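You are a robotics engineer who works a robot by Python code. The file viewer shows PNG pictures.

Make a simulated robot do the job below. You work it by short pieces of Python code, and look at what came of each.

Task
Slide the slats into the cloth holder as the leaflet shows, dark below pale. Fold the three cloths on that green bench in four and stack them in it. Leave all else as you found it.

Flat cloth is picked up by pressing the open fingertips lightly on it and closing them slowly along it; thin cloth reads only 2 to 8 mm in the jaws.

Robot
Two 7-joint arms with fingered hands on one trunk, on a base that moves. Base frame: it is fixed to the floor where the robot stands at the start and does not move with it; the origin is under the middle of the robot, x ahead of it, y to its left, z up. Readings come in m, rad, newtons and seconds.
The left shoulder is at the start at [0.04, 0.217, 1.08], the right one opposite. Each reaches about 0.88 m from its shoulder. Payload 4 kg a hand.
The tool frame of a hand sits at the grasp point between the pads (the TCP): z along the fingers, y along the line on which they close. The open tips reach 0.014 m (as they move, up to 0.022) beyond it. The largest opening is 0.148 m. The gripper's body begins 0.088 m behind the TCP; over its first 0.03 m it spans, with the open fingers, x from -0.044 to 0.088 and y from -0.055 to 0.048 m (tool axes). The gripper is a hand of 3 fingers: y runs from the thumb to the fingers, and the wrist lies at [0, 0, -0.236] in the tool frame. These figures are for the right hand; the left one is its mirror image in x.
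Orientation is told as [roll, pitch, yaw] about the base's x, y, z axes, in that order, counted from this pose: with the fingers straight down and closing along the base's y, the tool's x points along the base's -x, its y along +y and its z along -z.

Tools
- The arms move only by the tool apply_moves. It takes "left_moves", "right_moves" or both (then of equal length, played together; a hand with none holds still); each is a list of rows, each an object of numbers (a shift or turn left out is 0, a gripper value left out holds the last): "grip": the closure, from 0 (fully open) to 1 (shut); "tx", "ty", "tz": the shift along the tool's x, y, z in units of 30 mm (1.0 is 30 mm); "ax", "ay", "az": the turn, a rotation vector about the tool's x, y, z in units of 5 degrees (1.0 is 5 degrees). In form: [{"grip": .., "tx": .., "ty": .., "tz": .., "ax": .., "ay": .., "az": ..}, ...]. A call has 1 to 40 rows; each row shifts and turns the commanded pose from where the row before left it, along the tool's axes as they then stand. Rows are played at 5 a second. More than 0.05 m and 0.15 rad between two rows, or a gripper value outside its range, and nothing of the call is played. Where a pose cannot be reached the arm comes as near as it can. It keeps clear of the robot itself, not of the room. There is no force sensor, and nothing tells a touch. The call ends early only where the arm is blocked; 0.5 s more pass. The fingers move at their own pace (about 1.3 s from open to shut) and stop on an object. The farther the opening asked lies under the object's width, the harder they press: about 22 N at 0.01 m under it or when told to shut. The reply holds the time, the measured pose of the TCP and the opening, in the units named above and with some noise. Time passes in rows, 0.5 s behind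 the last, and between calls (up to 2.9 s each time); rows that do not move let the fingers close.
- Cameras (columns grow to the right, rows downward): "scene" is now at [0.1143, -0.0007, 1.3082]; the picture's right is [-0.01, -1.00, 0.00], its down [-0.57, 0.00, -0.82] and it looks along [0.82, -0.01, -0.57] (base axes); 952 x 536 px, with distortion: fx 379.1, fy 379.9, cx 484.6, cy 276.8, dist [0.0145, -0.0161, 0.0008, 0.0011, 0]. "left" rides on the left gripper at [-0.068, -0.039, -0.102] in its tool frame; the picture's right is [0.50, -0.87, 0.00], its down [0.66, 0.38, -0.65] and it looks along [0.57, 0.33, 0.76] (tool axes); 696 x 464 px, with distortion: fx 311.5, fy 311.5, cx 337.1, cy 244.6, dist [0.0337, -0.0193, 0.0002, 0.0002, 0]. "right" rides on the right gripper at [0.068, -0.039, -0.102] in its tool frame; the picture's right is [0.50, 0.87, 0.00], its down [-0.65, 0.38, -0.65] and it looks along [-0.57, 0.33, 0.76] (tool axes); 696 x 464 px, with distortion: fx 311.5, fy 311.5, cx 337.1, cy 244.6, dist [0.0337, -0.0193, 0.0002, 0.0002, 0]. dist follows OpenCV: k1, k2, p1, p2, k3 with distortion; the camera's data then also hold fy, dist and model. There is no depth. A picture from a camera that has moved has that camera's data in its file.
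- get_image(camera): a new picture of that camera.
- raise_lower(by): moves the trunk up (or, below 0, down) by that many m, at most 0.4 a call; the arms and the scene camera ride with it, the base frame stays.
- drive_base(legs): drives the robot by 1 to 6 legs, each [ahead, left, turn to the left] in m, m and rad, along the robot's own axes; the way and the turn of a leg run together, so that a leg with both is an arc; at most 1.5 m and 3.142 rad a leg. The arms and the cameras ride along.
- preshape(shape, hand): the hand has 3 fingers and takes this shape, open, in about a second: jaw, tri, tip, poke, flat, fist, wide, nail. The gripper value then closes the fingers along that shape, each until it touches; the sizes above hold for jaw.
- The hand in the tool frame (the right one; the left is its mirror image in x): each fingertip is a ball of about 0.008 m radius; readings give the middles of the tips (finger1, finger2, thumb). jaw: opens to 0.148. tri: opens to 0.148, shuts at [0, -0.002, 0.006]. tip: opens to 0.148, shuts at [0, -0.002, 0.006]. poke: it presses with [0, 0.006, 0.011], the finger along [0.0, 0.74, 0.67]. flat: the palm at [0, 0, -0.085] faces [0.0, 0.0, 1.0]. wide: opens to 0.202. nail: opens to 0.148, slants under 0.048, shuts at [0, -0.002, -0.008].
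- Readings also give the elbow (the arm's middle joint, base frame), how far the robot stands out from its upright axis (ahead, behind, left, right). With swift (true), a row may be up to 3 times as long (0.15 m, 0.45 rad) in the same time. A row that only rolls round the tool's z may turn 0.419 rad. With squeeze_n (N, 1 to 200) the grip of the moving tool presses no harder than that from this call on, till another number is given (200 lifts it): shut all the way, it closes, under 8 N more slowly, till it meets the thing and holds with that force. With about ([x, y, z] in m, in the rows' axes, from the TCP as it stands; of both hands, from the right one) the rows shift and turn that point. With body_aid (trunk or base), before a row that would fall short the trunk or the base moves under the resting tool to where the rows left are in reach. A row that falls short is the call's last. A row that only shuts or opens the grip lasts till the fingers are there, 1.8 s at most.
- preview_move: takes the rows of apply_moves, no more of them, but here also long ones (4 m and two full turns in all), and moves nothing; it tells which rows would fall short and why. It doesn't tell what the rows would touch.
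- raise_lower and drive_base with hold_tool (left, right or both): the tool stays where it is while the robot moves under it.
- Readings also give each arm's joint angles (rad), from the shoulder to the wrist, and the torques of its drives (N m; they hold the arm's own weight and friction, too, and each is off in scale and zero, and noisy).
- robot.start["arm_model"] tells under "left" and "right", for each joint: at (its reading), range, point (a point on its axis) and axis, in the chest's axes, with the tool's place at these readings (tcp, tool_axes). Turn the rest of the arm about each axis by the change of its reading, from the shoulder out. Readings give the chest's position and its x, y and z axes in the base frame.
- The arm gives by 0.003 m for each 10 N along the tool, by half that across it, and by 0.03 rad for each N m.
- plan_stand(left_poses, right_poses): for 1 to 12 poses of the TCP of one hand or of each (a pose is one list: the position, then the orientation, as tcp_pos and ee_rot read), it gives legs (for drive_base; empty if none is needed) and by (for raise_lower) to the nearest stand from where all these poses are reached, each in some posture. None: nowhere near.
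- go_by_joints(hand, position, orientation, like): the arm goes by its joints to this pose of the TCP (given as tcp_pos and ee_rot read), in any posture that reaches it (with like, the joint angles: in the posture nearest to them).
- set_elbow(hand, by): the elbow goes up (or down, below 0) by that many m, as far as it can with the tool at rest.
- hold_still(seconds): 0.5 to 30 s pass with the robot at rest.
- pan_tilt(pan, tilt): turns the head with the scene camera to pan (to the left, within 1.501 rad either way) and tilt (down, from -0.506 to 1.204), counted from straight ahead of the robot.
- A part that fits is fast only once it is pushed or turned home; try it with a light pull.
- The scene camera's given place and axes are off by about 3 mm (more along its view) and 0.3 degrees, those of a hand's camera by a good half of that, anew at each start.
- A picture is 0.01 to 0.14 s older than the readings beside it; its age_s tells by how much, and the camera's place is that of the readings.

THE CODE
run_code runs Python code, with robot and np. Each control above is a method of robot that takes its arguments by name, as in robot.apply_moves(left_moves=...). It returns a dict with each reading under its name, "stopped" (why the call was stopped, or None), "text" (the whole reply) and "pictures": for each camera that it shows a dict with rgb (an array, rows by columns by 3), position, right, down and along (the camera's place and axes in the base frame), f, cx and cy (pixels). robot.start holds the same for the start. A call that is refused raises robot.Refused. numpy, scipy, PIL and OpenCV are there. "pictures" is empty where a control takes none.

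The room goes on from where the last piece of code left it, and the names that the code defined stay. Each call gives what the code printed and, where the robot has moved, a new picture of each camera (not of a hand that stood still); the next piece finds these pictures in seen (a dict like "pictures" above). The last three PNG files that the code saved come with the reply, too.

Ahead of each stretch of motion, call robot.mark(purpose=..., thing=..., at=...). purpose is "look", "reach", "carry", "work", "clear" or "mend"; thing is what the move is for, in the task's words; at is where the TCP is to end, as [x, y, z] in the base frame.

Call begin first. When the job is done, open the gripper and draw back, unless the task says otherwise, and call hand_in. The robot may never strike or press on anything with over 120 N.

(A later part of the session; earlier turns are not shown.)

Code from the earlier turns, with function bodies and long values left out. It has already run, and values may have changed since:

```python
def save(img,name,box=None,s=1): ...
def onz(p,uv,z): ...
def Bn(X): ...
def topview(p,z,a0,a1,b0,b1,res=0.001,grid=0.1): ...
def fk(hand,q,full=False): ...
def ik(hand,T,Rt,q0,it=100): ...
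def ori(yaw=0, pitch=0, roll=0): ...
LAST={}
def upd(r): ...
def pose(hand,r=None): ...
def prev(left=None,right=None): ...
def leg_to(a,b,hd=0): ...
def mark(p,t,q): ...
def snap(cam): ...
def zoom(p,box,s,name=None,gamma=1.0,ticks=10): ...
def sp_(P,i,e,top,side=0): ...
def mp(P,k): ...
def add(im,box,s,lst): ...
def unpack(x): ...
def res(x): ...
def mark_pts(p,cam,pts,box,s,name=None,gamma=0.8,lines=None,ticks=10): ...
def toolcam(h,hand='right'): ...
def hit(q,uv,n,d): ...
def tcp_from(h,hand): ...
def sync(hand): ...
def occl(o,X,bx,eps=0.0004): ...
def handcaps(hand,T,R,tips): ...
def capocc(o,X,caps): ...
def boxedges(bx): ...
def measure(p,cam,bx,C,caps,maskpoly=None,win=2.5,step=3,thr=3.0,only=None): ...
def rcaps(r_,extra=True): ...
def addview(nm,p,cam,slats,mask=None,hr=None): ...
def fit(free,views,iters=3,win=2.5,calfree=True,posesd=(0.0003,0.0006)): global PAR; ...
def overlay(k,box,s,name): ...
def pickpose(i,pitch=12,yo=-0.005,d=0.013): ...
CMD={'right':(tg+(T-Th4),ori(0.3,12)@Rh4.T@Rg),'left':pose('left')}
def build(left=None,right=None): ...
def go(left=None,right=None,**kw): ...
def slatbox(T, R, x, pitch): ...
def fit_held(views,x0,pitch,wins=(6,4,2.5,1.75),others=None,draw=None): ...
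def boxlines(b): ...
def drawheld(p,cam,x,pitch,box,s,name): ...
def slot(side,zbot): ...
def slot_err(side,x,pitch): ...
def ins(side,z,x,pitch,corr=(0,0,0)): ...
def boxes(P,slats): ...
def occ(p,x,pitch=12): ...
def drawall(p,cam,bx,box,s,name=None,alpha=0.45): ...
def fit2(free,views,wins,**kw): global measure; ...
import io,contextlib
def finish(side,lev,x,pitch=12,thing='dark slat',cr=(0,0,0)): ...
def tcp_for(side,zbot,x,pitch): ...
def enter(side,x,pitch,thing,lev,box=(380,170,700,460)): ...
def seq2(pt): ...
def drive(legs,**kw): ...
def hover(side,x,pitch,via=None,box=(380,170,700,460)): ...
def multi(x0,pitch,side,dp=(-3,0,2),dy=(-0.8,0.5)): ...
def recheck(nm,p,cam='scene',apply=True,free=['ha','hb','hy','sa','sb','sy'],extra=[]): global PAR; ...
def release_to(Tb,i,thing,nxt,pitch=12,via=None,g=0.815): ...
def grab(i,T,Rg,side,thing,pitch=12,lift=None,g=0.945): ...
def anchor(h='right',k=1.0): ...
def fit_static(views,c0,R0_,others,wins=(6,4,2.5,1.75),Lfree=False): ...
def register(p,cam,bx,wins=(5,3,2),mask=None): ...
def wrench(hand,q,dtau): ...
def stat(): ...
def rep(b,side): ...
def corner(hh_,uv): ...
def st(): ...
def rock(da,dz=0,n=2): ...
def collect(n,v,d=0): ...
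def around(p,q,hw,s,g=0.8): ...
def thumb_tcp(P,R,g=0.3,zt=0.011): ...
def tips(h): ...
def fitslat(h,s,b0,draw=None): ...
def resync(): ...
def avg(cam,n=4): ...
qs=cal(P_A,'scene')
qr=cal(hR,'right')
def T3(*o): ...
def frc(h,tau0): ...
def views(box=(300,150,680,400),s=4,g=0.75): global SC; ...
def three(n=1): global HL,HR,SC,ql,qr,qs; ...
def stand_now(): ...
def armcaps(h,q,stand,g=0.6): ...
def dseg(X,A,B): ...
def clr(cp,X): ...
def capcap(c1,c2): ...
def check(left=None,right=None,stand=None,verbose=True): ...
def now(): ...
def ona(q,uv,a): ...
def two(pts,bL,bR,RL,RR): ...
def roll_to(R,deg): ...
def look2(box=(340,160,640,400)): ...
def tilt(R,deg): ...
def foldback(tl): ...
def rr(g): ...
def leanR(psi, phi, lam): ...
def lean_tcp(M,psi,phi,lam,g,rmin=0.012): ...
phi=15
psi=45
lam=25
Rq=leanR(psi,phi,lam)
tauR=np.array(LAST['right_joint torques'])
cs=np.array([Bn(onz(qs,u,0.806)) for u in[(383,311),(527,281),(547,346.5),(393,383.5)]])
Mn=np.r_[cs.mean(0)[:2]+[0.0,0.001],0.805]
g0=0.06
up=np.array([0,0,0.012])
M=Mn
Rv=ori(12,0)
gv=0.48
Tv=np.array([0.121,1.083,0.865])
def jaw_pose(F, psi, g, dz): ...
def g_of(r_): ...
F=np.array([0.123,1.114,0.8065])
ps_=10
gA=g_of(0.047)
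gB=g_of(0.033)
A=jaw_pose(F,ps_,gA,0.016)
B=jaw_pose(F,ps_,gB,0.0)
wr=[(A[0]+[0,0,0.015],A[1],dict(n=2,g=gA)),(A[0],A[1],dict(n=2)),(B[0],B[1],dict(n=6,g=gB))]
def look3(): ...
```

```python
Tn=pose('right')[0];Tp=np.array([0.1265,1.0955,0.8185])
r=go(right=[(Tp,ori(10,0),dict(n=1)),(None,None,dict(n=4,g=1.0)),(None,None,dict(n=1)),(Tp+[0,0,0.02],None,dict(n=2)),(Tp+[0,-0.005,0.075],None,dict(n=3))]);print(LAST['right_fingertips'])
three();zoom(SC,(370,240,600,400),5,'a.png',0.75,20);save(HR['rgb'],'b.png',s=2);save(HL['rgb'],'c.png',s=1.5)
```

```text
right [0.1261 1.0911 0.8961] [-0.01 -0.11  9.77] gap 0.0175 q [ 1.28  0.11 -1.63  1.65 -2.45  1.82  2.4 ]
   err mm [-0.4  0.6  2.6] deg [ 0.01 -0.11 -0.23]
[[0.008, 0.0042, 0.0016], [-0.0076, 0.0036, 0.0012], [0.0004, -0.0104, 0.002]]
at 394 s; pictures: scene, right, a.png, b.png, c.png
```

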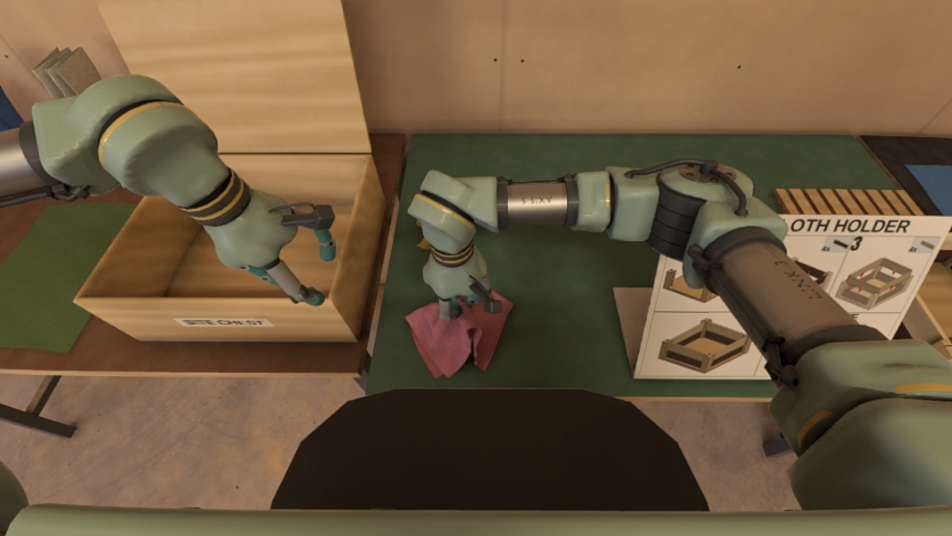

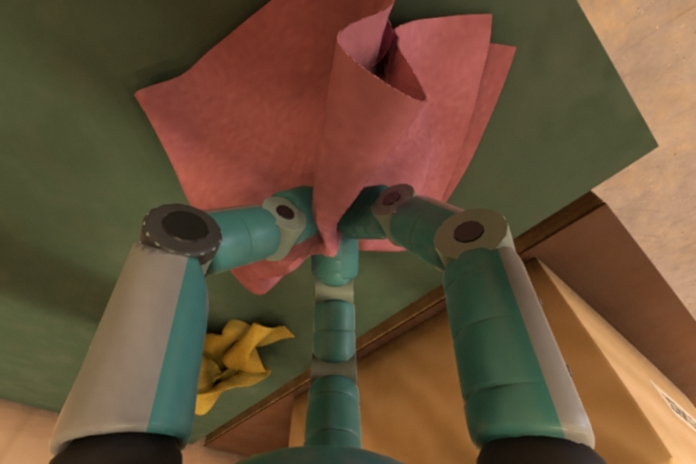

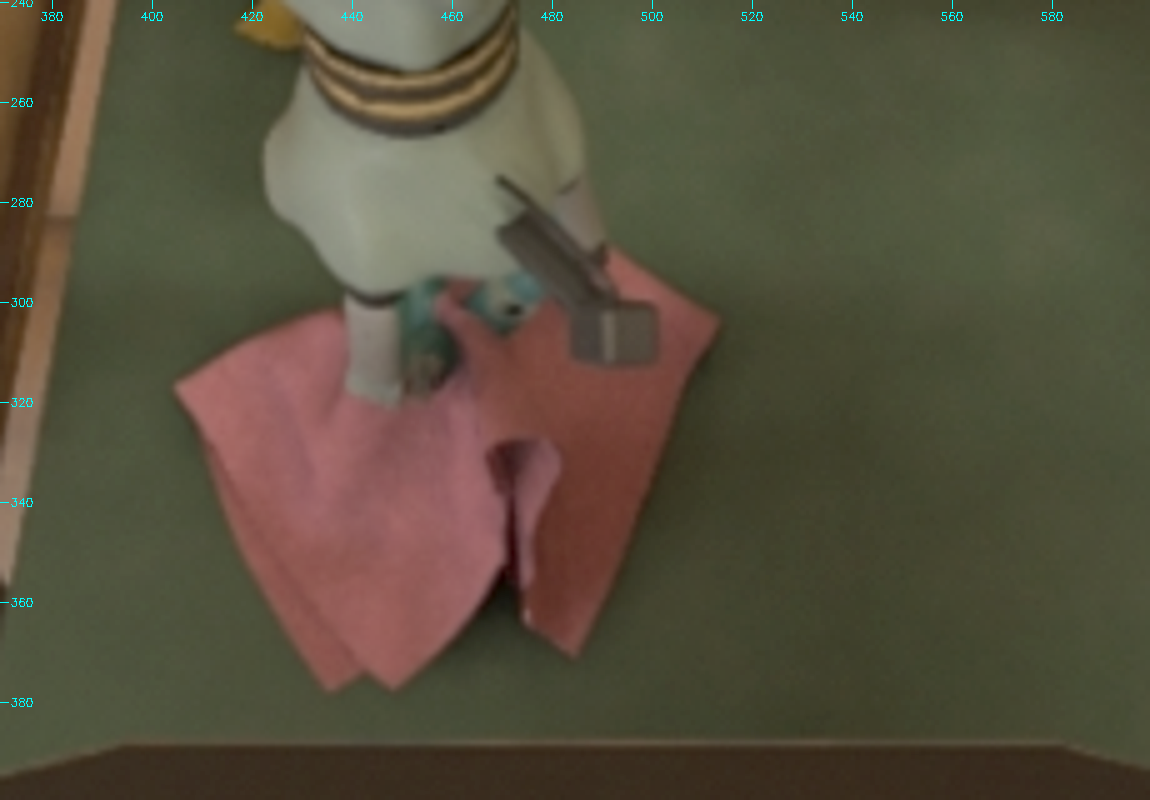

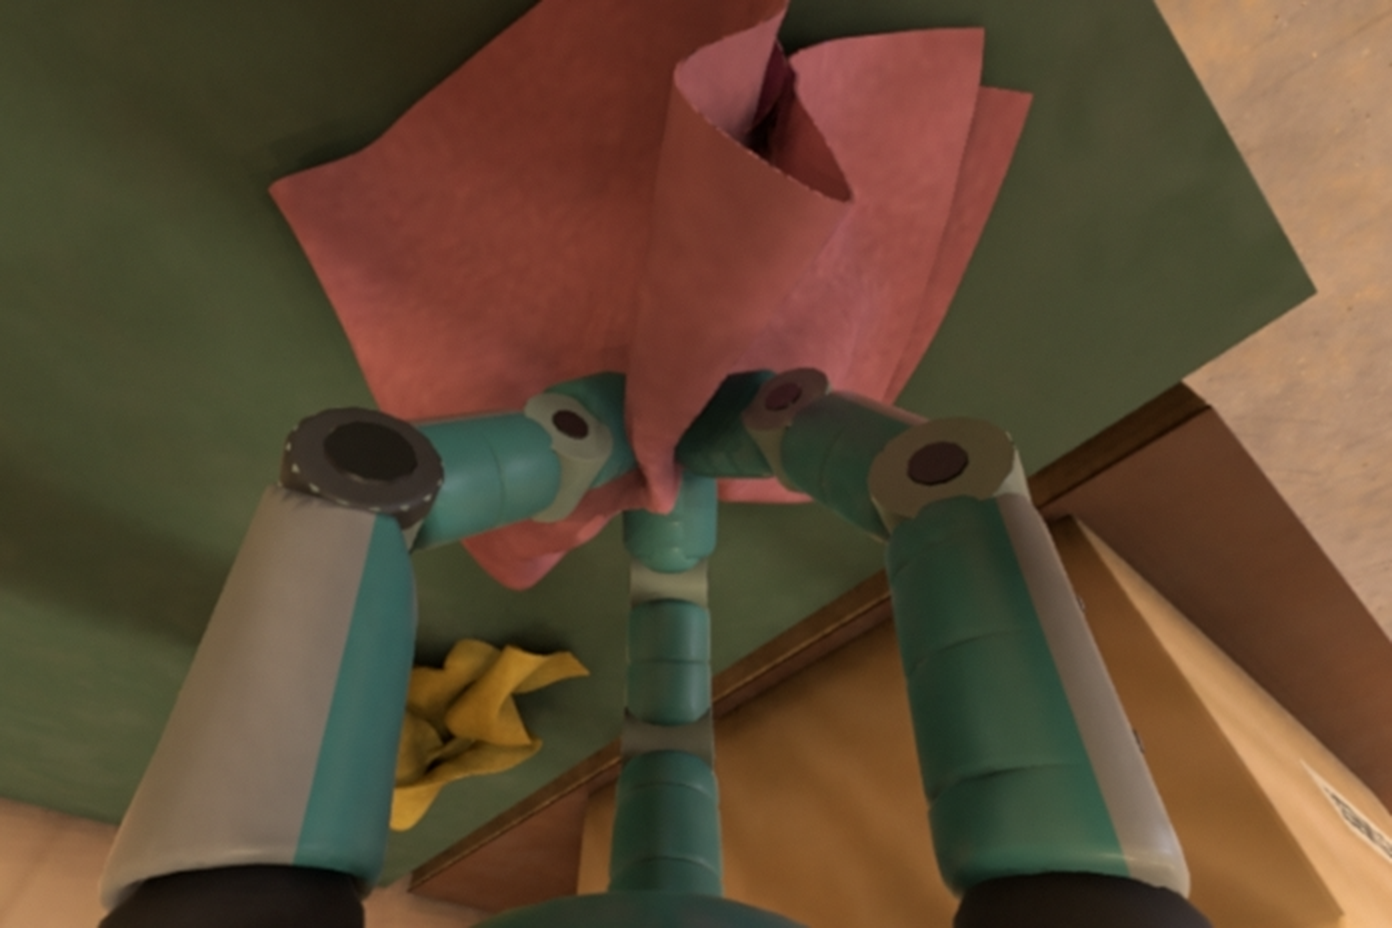

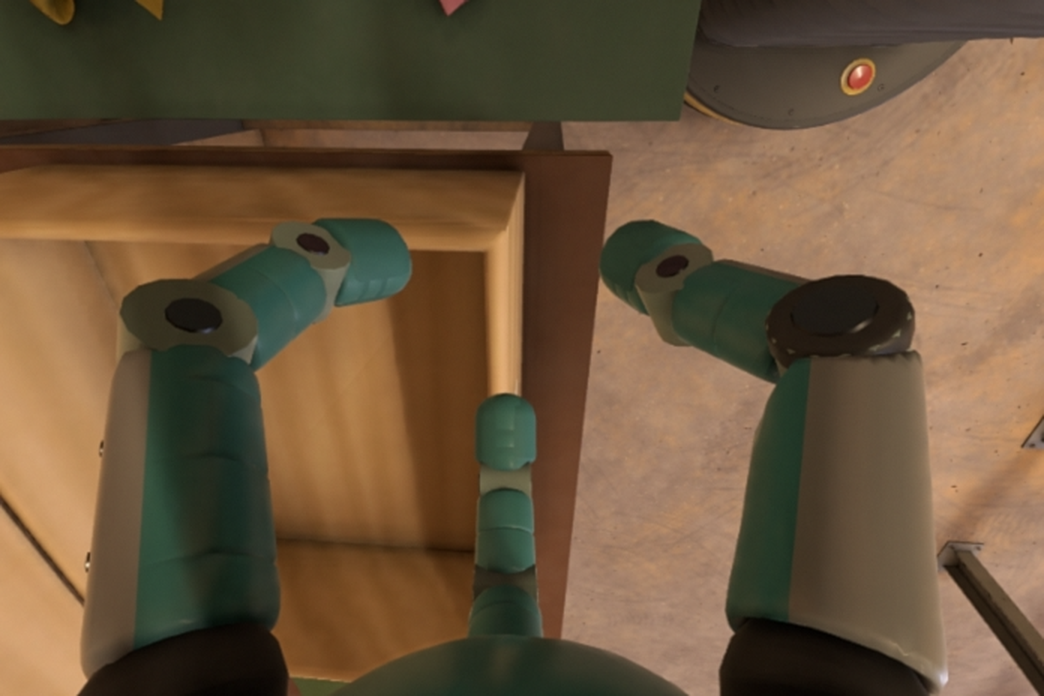

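```python
mark('mend','pink cloth',(0.127,1.09,0.82))
wr=[(np.array([0.127,1.092,0.822]),None,dict(n=6)),(None,None,dict(n=3,g=0.62)),(np.array([0.13,1.085,0.87]),None,dict(n=2)),(np.array([0.15,0.99,0.91]),ori(30,5),dict(n=3))]
o=check(None,wr);r=go(right=wr);now();look3()
```

```text
14 rows; min {'L-tote': (0.069, 0), 'L-leaf': (0.439, 0), 'R-leaf': (0.051, 12), 'R-tote': (0.136, 5), 'L-R': (0.06, 0), 'ikL': (0.0, 0), 'ikR': (-0.0, 13), 'jmL': (0.234, 0), 'jmR': (0.357, 5)} q [ 1.72  1.1  -1.74  2.28 -2.04  1.58 -1.92] [ 1.34  0.4  -1.68  1.86 -2.41  1.67  2.04]
right [0.1478 0.9903 0.9122] [-0.01 -5.11 29.72] gap 0.0574 q [ 1.35  0.41 -1.67  1.88 -2.42  1.69  2.06]
   err mm [-2.2  0.3  2.2] deg [ 0.04 -0.1  -0.28]
clear L-tote 0.069 R-leaf 0.062 L-R 0.159 elbows [-0.07  1.57  1.29] [0.08 0.7  1.19]
at 398 s; pictures: scene, right, a.png, b.png, c.png
```

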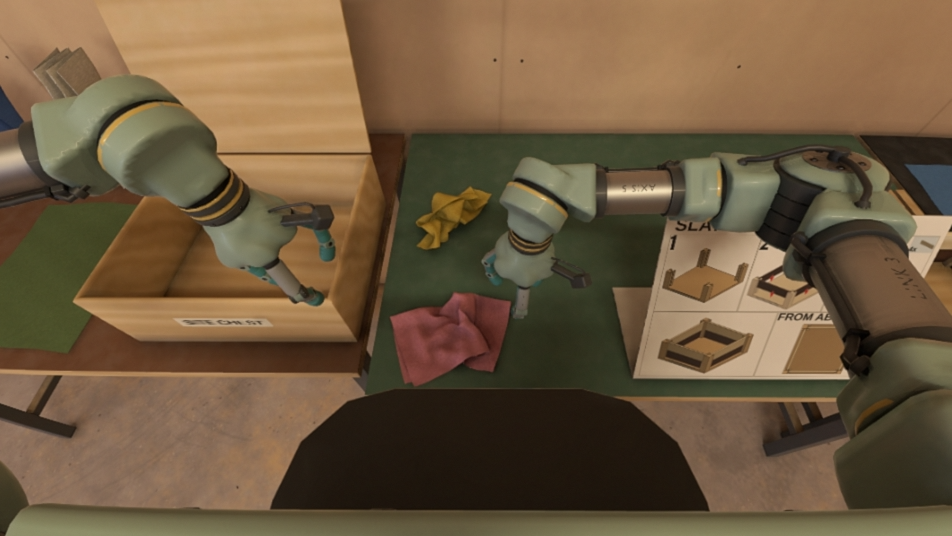

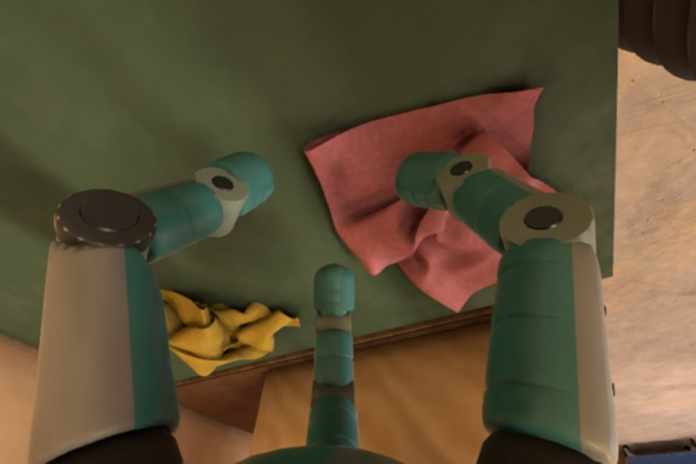

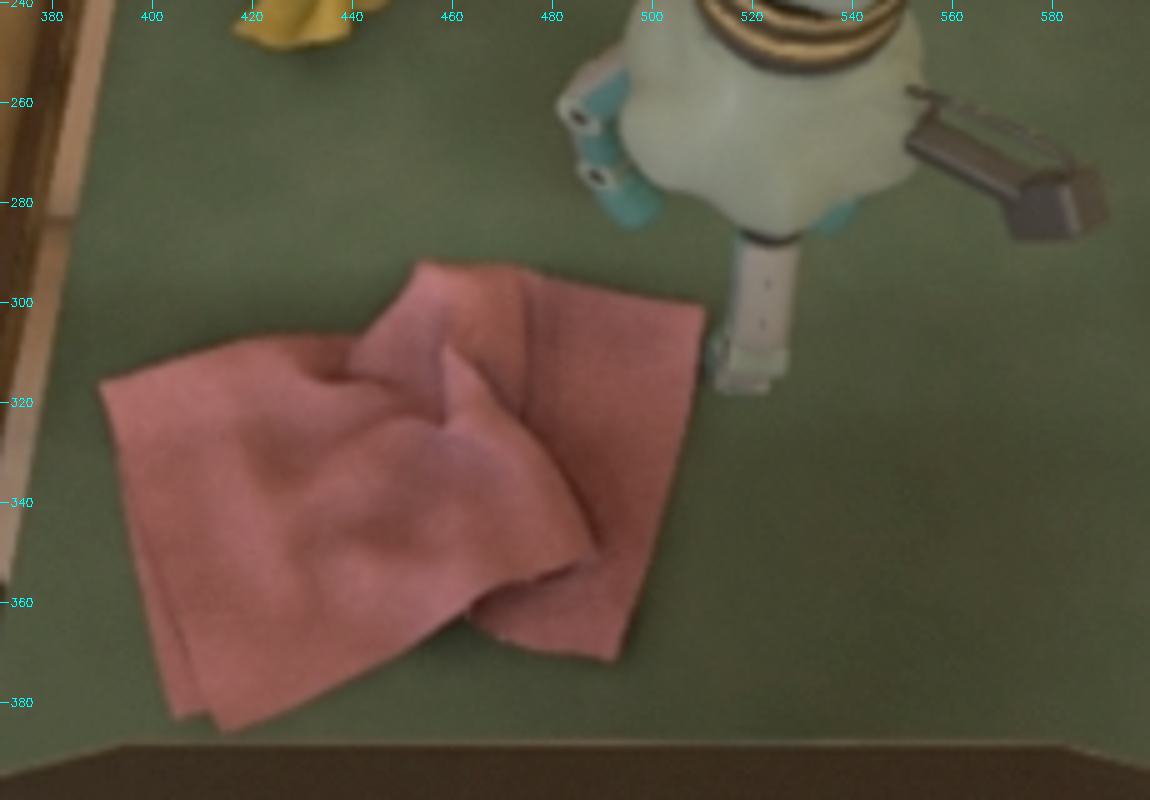

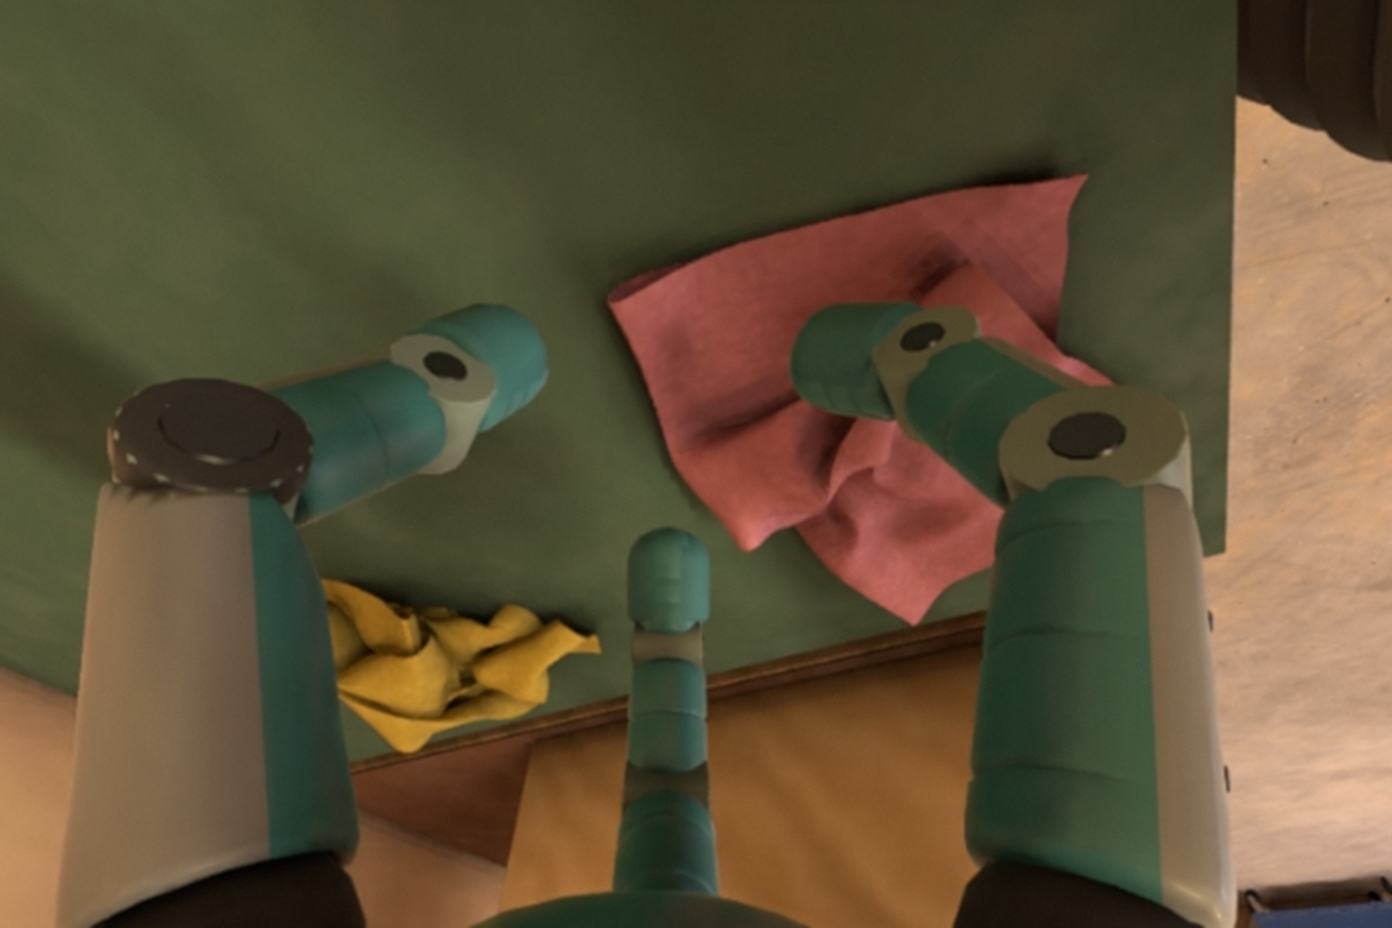

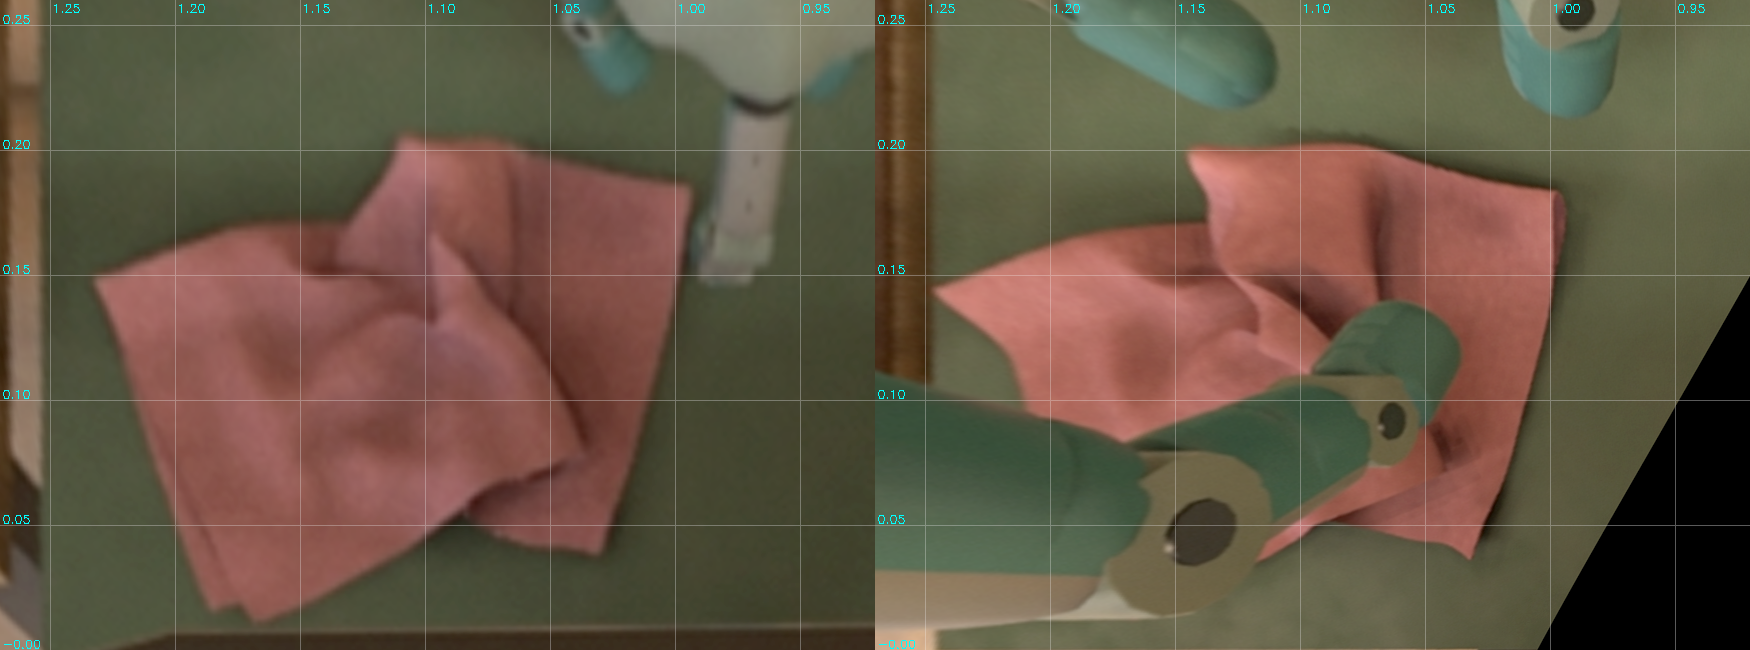

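```python
def dirv(d): return np.array([np.cos(np.radians(d)),np.sin(np.radians(d)),0])
def pair_pose(Mid,beta,off,g,lam=2.0,z=0.8070):
    # Mid: midpoint of the two pressing tips; beta: direction from TCP to that midpoint; psi=beta-off
    psi_=beta-off;return lean_tcp(np.r_[Mid[:2],z],psi_,beta,lam,g),leanR(psi_,beta,lam)
gL,gR=0.35,0.2
ML=np.array([0.097,1.166,0]);MR=np.array([0.116,1.028,0])
Ld=0.293-0.043-0.017+0.004
def pp(ML,bL,MR,bR,dz=0): 
    a=pair_pose(ML,bL,330,gL);b=pair_pose(MR,bR,90,gR);return (a[0]+[0,0,dz],a[1]),(b[0]+[0,0,dz],b[1])
seq=[(pp(ML,289,MR,76,0.05),dict(v=0.045,w=0.14)),(pp(ML,289,MR,76),dict(n=3))]
seq2=[(pp(ML,289,ML+0.19*dirv(285),95),dict(n=4)),(pp(ML,289,ML+Ld*dirv(289),109),dict(n=4))]
MLf=np.array([0.011,1.06,0]);seq3=[]
c0=ML+Ld/2*dirv(289);c1=MLf+Ld/2*dirv(0)
for k in np.linspace(0,1,5)[1:]:
    d_=289+71*k;c=c0+(c1-c0)*k;seq3.append((pp(c-Ld/2*dirv(d_),d_,c+Ld/2*dirv(d_),d_-180),dict(n=3)))
def unz(seq): return [(s[0][0][0],s[0][0][1],dict(s[1])) for s in seq],[(s[0][1][0],s[0][1][1],dict(s[1])) for s in seq]
wl,wr=unz(seq+seq2+seq3)
wl[0][2].update(n=7,g=gL);wr[0][2].update(n=7,g=gR)
wl.insert(0,(np.array([0.085,1.215,1.0]),ori(-52,4),dict(n=2)));wr.insert(0,(np.array([0.14,0.985,0.90]),ori(17,3),dict(n=2)));wl[1][2]['n']=4;wr[1][2]['n']=4
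o=check(wl,wr);print(o[:,[0,2,4,7,8]].round(3).T);rp=prev(wl,wr)
```

```text
29 rows; min {'L-tote': (0.026, 3), 'L-leaf': (0.214, 28), 'R-leaf': (-0.002, 20), 'R-tote': (0.153, 28), 'L-R': (0.031, 5), 'ikL': (-0.0, 0), 'ikR': (-0.0, 28), 'jmL': (0.042, 28), 'jmR': (0.243, 8)} q [ 0.95  0.3  -1.69  2.06 -2.82  1.93  0.11] [ 1.25 -0.08 -1.81  0.72 -2.05  1.39  0.47]
[[ 0.048  0.043  0.028  0.026  0.027  0.033  0.033  0.033  0.033  0.033  0.033  0.033  0.033  0.033  0.033  0.033  0.033  0.049  0.059  0.069  0.083  0.079
   0.074  0.069  0.064  0.06   0.057  0.055  0.056]
 [ 0.053  0.049  0.043  0.039  0.036  0.034  0.031  0.028  0.025  0.021  0.018  0.016  0.016  0.015  0.014  0.008  0.002  0.     0.    -0.001 -0.002  0.001
   0.007  0.017  0.029  0.042  0.056  0.071  0.087]
 [ 0.115  0.073  0.063  0.051  0.039  0.031  0.031  0.031  0.031  0.042  0.054  0.066  0.079  0.091  0.102  0.114  0.126  0.123  0.123  0.126  0.123  0.123
   0.126  0.123  0.123  0.126  0.123  0.112  0.087]
 [ 0.247  0.265  0.301  0.351  0.414  0.475  0.454  0.434  0.417  0.417  0.417  0.417  0.417  0.417  0.417  0.417  0.417  0.377  0.337  0.296  0.261  0.224
   0.187  0.157  0.126  0.093  0.069  0.043  0.042]
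 [ 0.434  0.416  0.382  0.35   0.32   0.272  0.273  0.257  0.243  0.273  0.303  0.333  0.364  0.389  0.414  0.439  0.465  0.498  0.533  0.569  0.599  0.631
   0.622  0.574  0.524  0.472  0.424  0.373  0.317]]
29 rows: every row is in reach
left fingertips at the last pose, as now bent (base frame): [[1.021, 0.719, 0.807], [0.956, 0.722, 0.809], [0.986, 0.664, 0.807]]
right fingertips at the last pose, as now bent (base frame): [[1.208, 0.523, 0.809], [1.241, 0.575, 0.809], [1.27, 0.52, 0.811]]
at 398 s; pictures: scene
```

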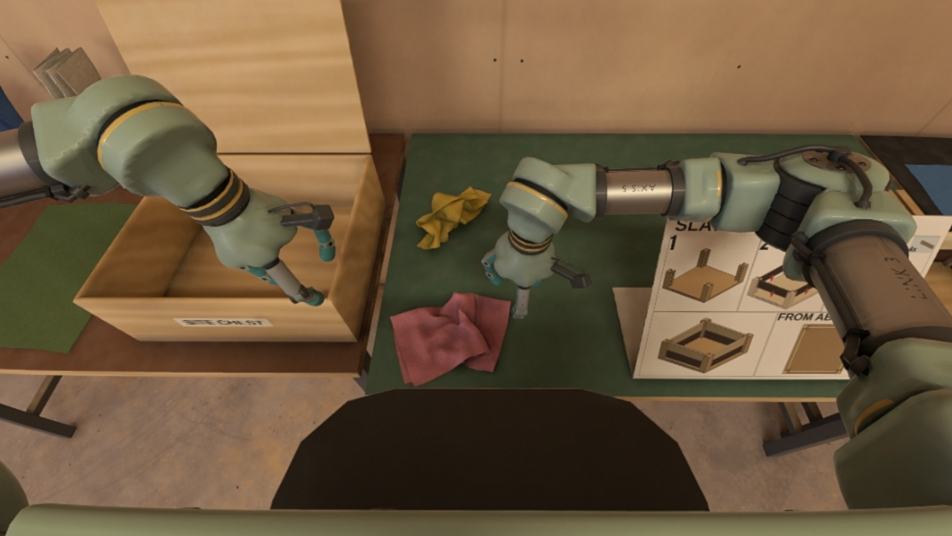

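```python
def elbow_q(h,q,by):
    q=np.array(q,float);t0,R0_,P,_=fk(h,q,True);z0=P[3][2]
    for _ in range(200):
        t,R,P,ax=fk(h,q,True)
        if abs(P[3][2]-z0-by)<0.002: break
        J=np.r_[np.cross(ax,t-P).T,0.3*ax.T];n=np.linalg.svd(J)[2][-1]
        dz=sum(n[i]*np.cross(ax[i],P[3]-P[i])[2] for i in range(3))
        if abs(dz)<1e-3: break
        q=q+n*np.sign(dz*(z0+by-P[3][2]))*0.01;q,_=ik(h,t0,R0_,q,5)
    return q
@contextlib.contextmanager
def assume(**kw):
    old={k:LAST[k] for k in('left_joint angles','right_joint angles')}
    for h,by in kw.items(): LAST[h+'_joint angles']=elbow_q(h,LAST[h+'_joint angles'],by)
    try: yield
    finally: LAST.update(old)
s0_=stand_now()
for by,st_ in[(0.08,s0_),(0.13,s0_),(0.0,(s0_[0],s0_[1],1.33,0.5)),(0.08,(s0_[0],1.12,1.27,0.5))]:
    with assume(right=by): print(by,np.round(st_,2),end=' ');o=check(wl,wr,stand=st_)
```

```text
0.08 [-0.3   1.04  1.27  0.5 ] 29 rows; min {'L-tote': (0.026, 3), 'L-leaf': (0.214, 28), 'R-leaf': (0.007, 16), 'R-tote': (0.153, 28), 'L-R': (0.031, 8), 'ikL': (-0.0, 0), 'ikR': (-0.0, 5), 'jmL': (0.042, 28), 'jmR': (0.123, 4)} q [ 0.95  0.3  -1.69  2.06 -2.82  1.93  0.11] [ 1.3  -0.1  -1.95  0.72 -1.89  1.32  0.5 ]
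0.13 [-0.3   1.04  1.27  0.5 ] 29 rows; min {'L-tote': (0.026, 3), 'L-leaf': (0.214, 28), 'R-leaf': (0.007, 16), 'R-tote': (0.153, 28), 'L-R': (0.031, 8), 'ikL': (-0.0, 0), 'ikR': (-0.0, 4), 'jmL': (0.042, 28), 'jmR': (0.114, 4)} q [ 0.95  0.3  -1.69  2.06 -2.82  1.93  0.11] [ 1.3  -0.1  -1.96  0.72 -1.88  1.31  0.5 ]
0.0 [-0.3   1.04  1.33  0.5 ] 29 rows; min {'L-tote': (0.026, 3), 'L-leaf': (0.214, 28), 'R-leaf': (0.014, 17), 'R-tote': (0.153, 28), 'L-R': (0.031, 5), 'ikL': (-0.0, 1), 'ikR': (-0.002, 28), 'jmL': (0.031, 28), 'jmR': (0.113, 28)} q [ 0.88  0.29 -1.76  1.91 -2.83  1.76  0.12] [ 1.1  -0.29 -1.75  0.19 -2.01  1.29  0.19]
0.08 [-0.3   1.12  1.27  0.5 ] 29 rows; min {'L-tote': (0.026, 3), 'L-leaf': (0.214, 28), 'R-leaf': (0.03, 16), 'R-tote': (0.153, 28), 'L-R': (0.031, 8), 'ikL': (-0.0, 0), 'ikR': (-0.0, 0), 'jmL': (0.046, 28), 'jmR': (0.061, 8)} q [ 0.94  0.07 -1.68  1.87 -2.82  1.96  0.12] [ 1.39  0.1  -2.12  0.97 -1.73  1.16  0.58]
at 398 s; pictures: none, as the robot has not moved
```

```python
Ld=0.293-0.048-0.017+0.004
ML=np.array([0.099,1.161,0])
MLf=np.array([0.009,1.065,0])
k1=[(pp(np.array([0.068,1.166,0]),303,np.array([0.165,1.012,0]),108),dict(n=4)),(pp(np.array([0.05,1.172,0]),317,np.array([0.05,1.172,0])+Ld*dirv(317),137),dict(n=4))]
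k2=[(pp(np.array([0.028,1.122,0]),339,np.array([0.028,1.122,0])+Ld*dirv(339),159),dict(n=4)),(pp(MLf,360,MLf+Ld*dirv(0),180),dict(n=4))]
seq=[(pp(ML,289,MR,76,0.05),dict(n=4)),(pp(ML,289,MR,76),dict(n=3))]
def mk(s):
    wl,wr=unz(s);wl[0][2].update(g=gL);wr[0][2].update(g=gR)
    wl.insert(0,(np.array([0.085,1.215,1.0]),ori(-52,4),dict(n=2)));wr.insert(0,(np.array([0.14,0.99,0.90]),ori(17,3),dict(n=2)));return wl,wr
wl,wr=mk(seq+k1+k2)
o=check(wl,wr);print(o[:,[0,2,4,7,8]].round(3).T);rp=prev(wl,wr)
```

```text
25 rows; min {'L-tote': (0.027, 3), 'L-leaf': (0.219, 24), 'R-leaf': (0.008, 13), 'R-tote': (0.148, 24), 'L-R': (0.026, 5), 'ikL': (-0.0, 14), 'ikR': (-0.0, 20), 'jmL': (0.045, 24), 'jmR': (0.243, 8)} q [ 0.96  0.31 -1.7   2.08 -2.82  1.93  0.12] [ 1.25 -0.08 -1.81  0.76 -2.07  1.4   0.51]
[[0.048 0.043 0.029 0.027 0.029 0.036 0.036 0.036 0.036 0.044 0.047 0.049 0.052 0.054 0.056 0.058 0.061 0.073 0.078 0.073 0.068 0.062 0.058 0.055 0.056]
 [0.053 0.049 0.043 0.039 0.036 0.034 0.031 0.028 0.025 0.021 0.017 0.013 0.009 0.008 0.009 0.012 0.017 0.025 0.034 0.043 0.054 0.062 0.07  0.078 0.087]
 [0.113 0.068 0.058 0.046 0.034 0.026 0.026 0.026 0.026 0.032 0.042 0.055 0.071 0.081 0.093 0.106 0.121 0.117 0.116 0.117 0.121 0.118 0.116 0.109 0.093]
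 [0.247 0.265 0.304 0.356 0.422 0.478 0.457 0.438 0.421 0.396 0.371 0.345 0.319 0.301 0.283 0.265 0.247 0.218 0.189 0.159 0.129 0.102 0.074 0.045 0.045]
 [0.433 0.415 0.382 0.35  0.319 0.272 0.273 0.257 0.243 0.291 0.339 0.387 0.435 0.481 0.528 0.575 0.589 0.552 0.514 0.473 0.429 0.405 0.379 0.353 0.325]]
25 rows: every row is in reach
left fingertips at the last pose, as now bent (base frame): [[1.022, 0.724, 0.807], [0.957, 0.727, 0.809], [0.987, 0.67, 0.807]]
right fingertips at the last pose, as now bent (base frame): [[1.204, 0.531, 0.808], [1.238, 0.583, 0.809], [1.267, 0.528, 0.81]]
at 398 s; pictures: scene
```

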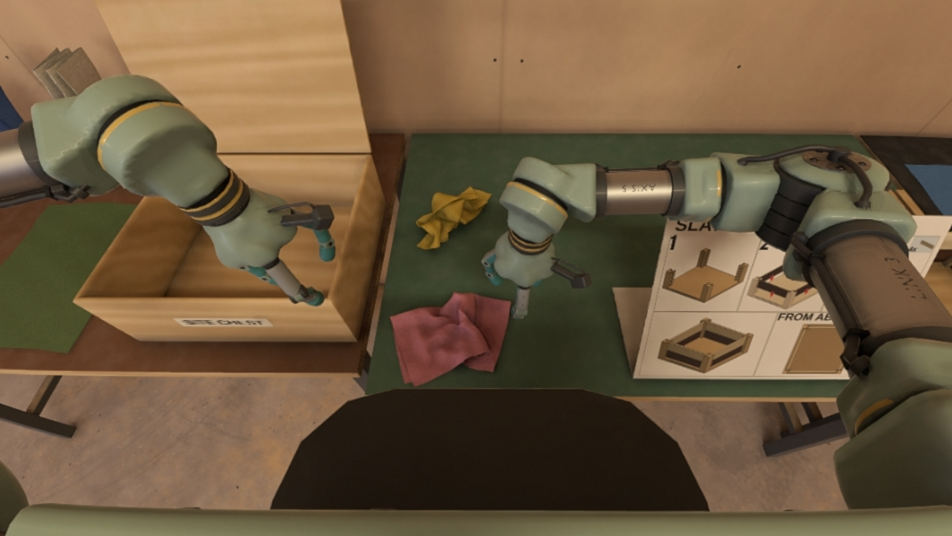

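```python
bc=1.075
def edge_pinch(bc,hw,ap=-0.02,zp=0.809,lamb=45,yawd=12):
    RR_=leanR(120-yawd,270-yawd,lamb);RL_=leanR(-60+yawd,90+yawd,lamb)
    return (np.array([ap,bc+hw,zp]),RL_),(np.array([ap,bc-hw,zp]),RR_)
E=edge_pinch(bc,0.057)
def hold(bc,hw,a,z,roll,lamb,tl=0):
    return (np.array([a,bc+hw,z]),tilt(leanR(-60+roll,90,lamb),tl)),(np.array([a,bc-hw,z]),tilt(leanR(120-roll,270,lamb),tl))
later=[(((np.array([0.0,1.17,0.88]),leanR(-30,100,20)),(np.array([0.12,0.97,0.9]),leanR(100,260,20))),dict(n=6)),
       (((E[0][0]+[0,0.04,0],E[0][1]),(E[1][0]+[0,-0.04,0],E[1][1])),dict(n=5)),(E,dict(n=2)),
       (hold(bc,0.057,-0.015,0.97,70,25),dict(n=9)),(hold(bc,0.057,0.09,0.83,90,20,-15),dict(n=5))]
wl2,wr2=unz(later)
for st_ in[(s0_[0],1.12,1.27,0.5),(s0_[0]-0.02,1.13,1.25,0),(s0_[0]-0.04,1.13,1.22,0),(s0_[0]-0.03,1.17,1.24,-8)]:
    print(np.round(st_,2),end=' ');o=check(wl+wl2,wr+wr2,stand=st_);print(o[:25].min(0).round(3),o[25:].min(0).round(3))
```

```text
[-0.3   1.12  1.27  0.5 ] 52 rows; min {'L-tote': (0.027, 3), 'L-leaf': (0.219, 24), 'R-leaf': (0.025, 14), 'R-tote': (0.148, 24), 'L-R': (-0.021, 47), 'ikL': (-0.006, 40), 'ikR': (-0.015, 45), 'jmL': (0.03, 42), 'jmR': (0.034, 42)} q [ 0.92  0.41 -1.36  1.65 -2.25  1.58 -0.35] [ 0.85  0.63 -1.25  1.73 -2.23  1.62  1.58]
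[ 0.027  0.219  0.025  0.148  0.026 -0.    -0.     0.043  0.265] [ 0.036  0.236  0.038  0.165 -0.021 -0.006 -0.015  0.03   0.034]
[-0.32  1.13  1.25  0.  ] 52 rows; min {'L-tote': (0.017, 51), 'L-leaf': (0.219, 24), 'R-leaf': (0.034, 14), 'R-tote': (0.148, 24), 'L-R': (-0.021, 44), 'ikL': (-0.0, 16), 'ikR': (-0.004, 45), 'jmL': (0.039, 39), 'jmR': (0.032, 43)} q [ 0.86  0.35 -1.16  1.6  -2.41  1.8  -0.49] [ 0.96  0.64 -1.33  1.69 -2.12  1.59  1.56]
[ 0.027  0.219  0.034  0.148  0.026 -0.    -0.     0.124  0.325] [ 0.017  0.236  0.043  0.165 -0.021 -0.    -0.004  0.039  0.032]
[-0.34  1.13  1.22  0.  ] 52 rows; min {'L-tote': (0.027, 3), 'L-leaf': (0.219, 24), 'R-leaf': (0.039, 14), 'R-tote': (0.148, 24), 'L-R': (-0.023, 45), 'ikL': (-0.0, 12), 'ikR': (-0.0, 23), 'jmL': (0.088, 37), 'jmR': (0.048, 44)} q [ 1.06  0.38 -1.36  1.57 -2.15  1.63 -0.39] [ 1.07  0.64 -1.38  1.66 -2.04  1.6   1.55]
[ 0.027  0.219  0.039  0.148  0.026 -0.    -0.     0.219  0.388] [ 0.031  0.236  0.044  0.165 -0.023 -0.    -0.     0.088  0.048]
[-0.33  1.17  1.24 -8.  ] 52 rows; min {'L-tote': (0.027, 3), 'L-leaf': (0.219, 24), 'R-leaf': (0.055, 34), 'R-tote': (0.148, 24), 'L-R': (-0.023, 45), 'ikL': (-0.026, 39), 'ikR': (-0.0, 21), 'jmL': (0.04, 36), 'jmR': (0.153, 44)} q [ 1.06  0.46 -1.45  1.65 -2.1   1.45 -0.17] [ 1.11  0.54 -1.48  1.53 -1.99  1.58  1.4 ]
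[ 0.027  0.219  0.066  0.148  0.02  -0.    -0.     0.153  0.359] [ 0.041  0.236  0.055  0.165 -0.023 -0.026 -0.     0.04   0.153]
at 398 s; pictures: none, as the robot has not moved
```

```python
mark('mend','pink cloth',(0.116,1.0,0.82))
r=drive([leg_to(-0.345,1.132,0)],hold_tool='both')
r=upd(robot.raise_lower(by=-0.045,hold_tool='both'));print(r['stopped']);resync();print(np.round(stand_now(),3),pose('left')[0],pose('right')[0]);now()
look3()
wl,wr=mk(seq+k1+k2);o=check(wl,wr);rp=prev(wl,wr)
```

```text
base [-0.3425  1.1271  0.0007] 0.0
None
[-0.336  1.128  1.221  0.043] [0.0889 1.2887 1.0396] [0.1507 0.989  0.9107]
clear L-tote 0.069 R-leaf 0.089 L-R 0.160 elbows [-0.03  1.58  1.28] [0.01 0.73 1.18]
25 rows; min {'L-tote': (0.027, 3), 'L-leaf': (0.219, 24), 'R-leaf': (0.039, 14), 'R-tote': (0.148, 24), 'L-R': (0.026, 8), 'ikL': (-0.0, 12), 'ikR': (-0.0, 23), 'jmL': (0.217, 24), 'jmR': (0.384, 8)} q [ 1.1   0.07 -1.65  1.86 -2.65  1.94  0.12] [ 1.35  0.1  -1.79  0.84 -2.01  1.45  0.36]
25 rows: every row is in reach
left fingertips at the last pose, as now bent (base frame): [[1.022, 0.724, 0.806], [0.957, 0.727, 0.808], [0.987, 0.67, 0.806]]
right fingertips at the last pose, as now bent (base frame): [[1.205, 0.533, 0.808], [1.238, 0.585, 0.808], [1.267, 0.53, 0.81]]
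at 402 s; pictures: scene, a.png, b.png, c.png
```

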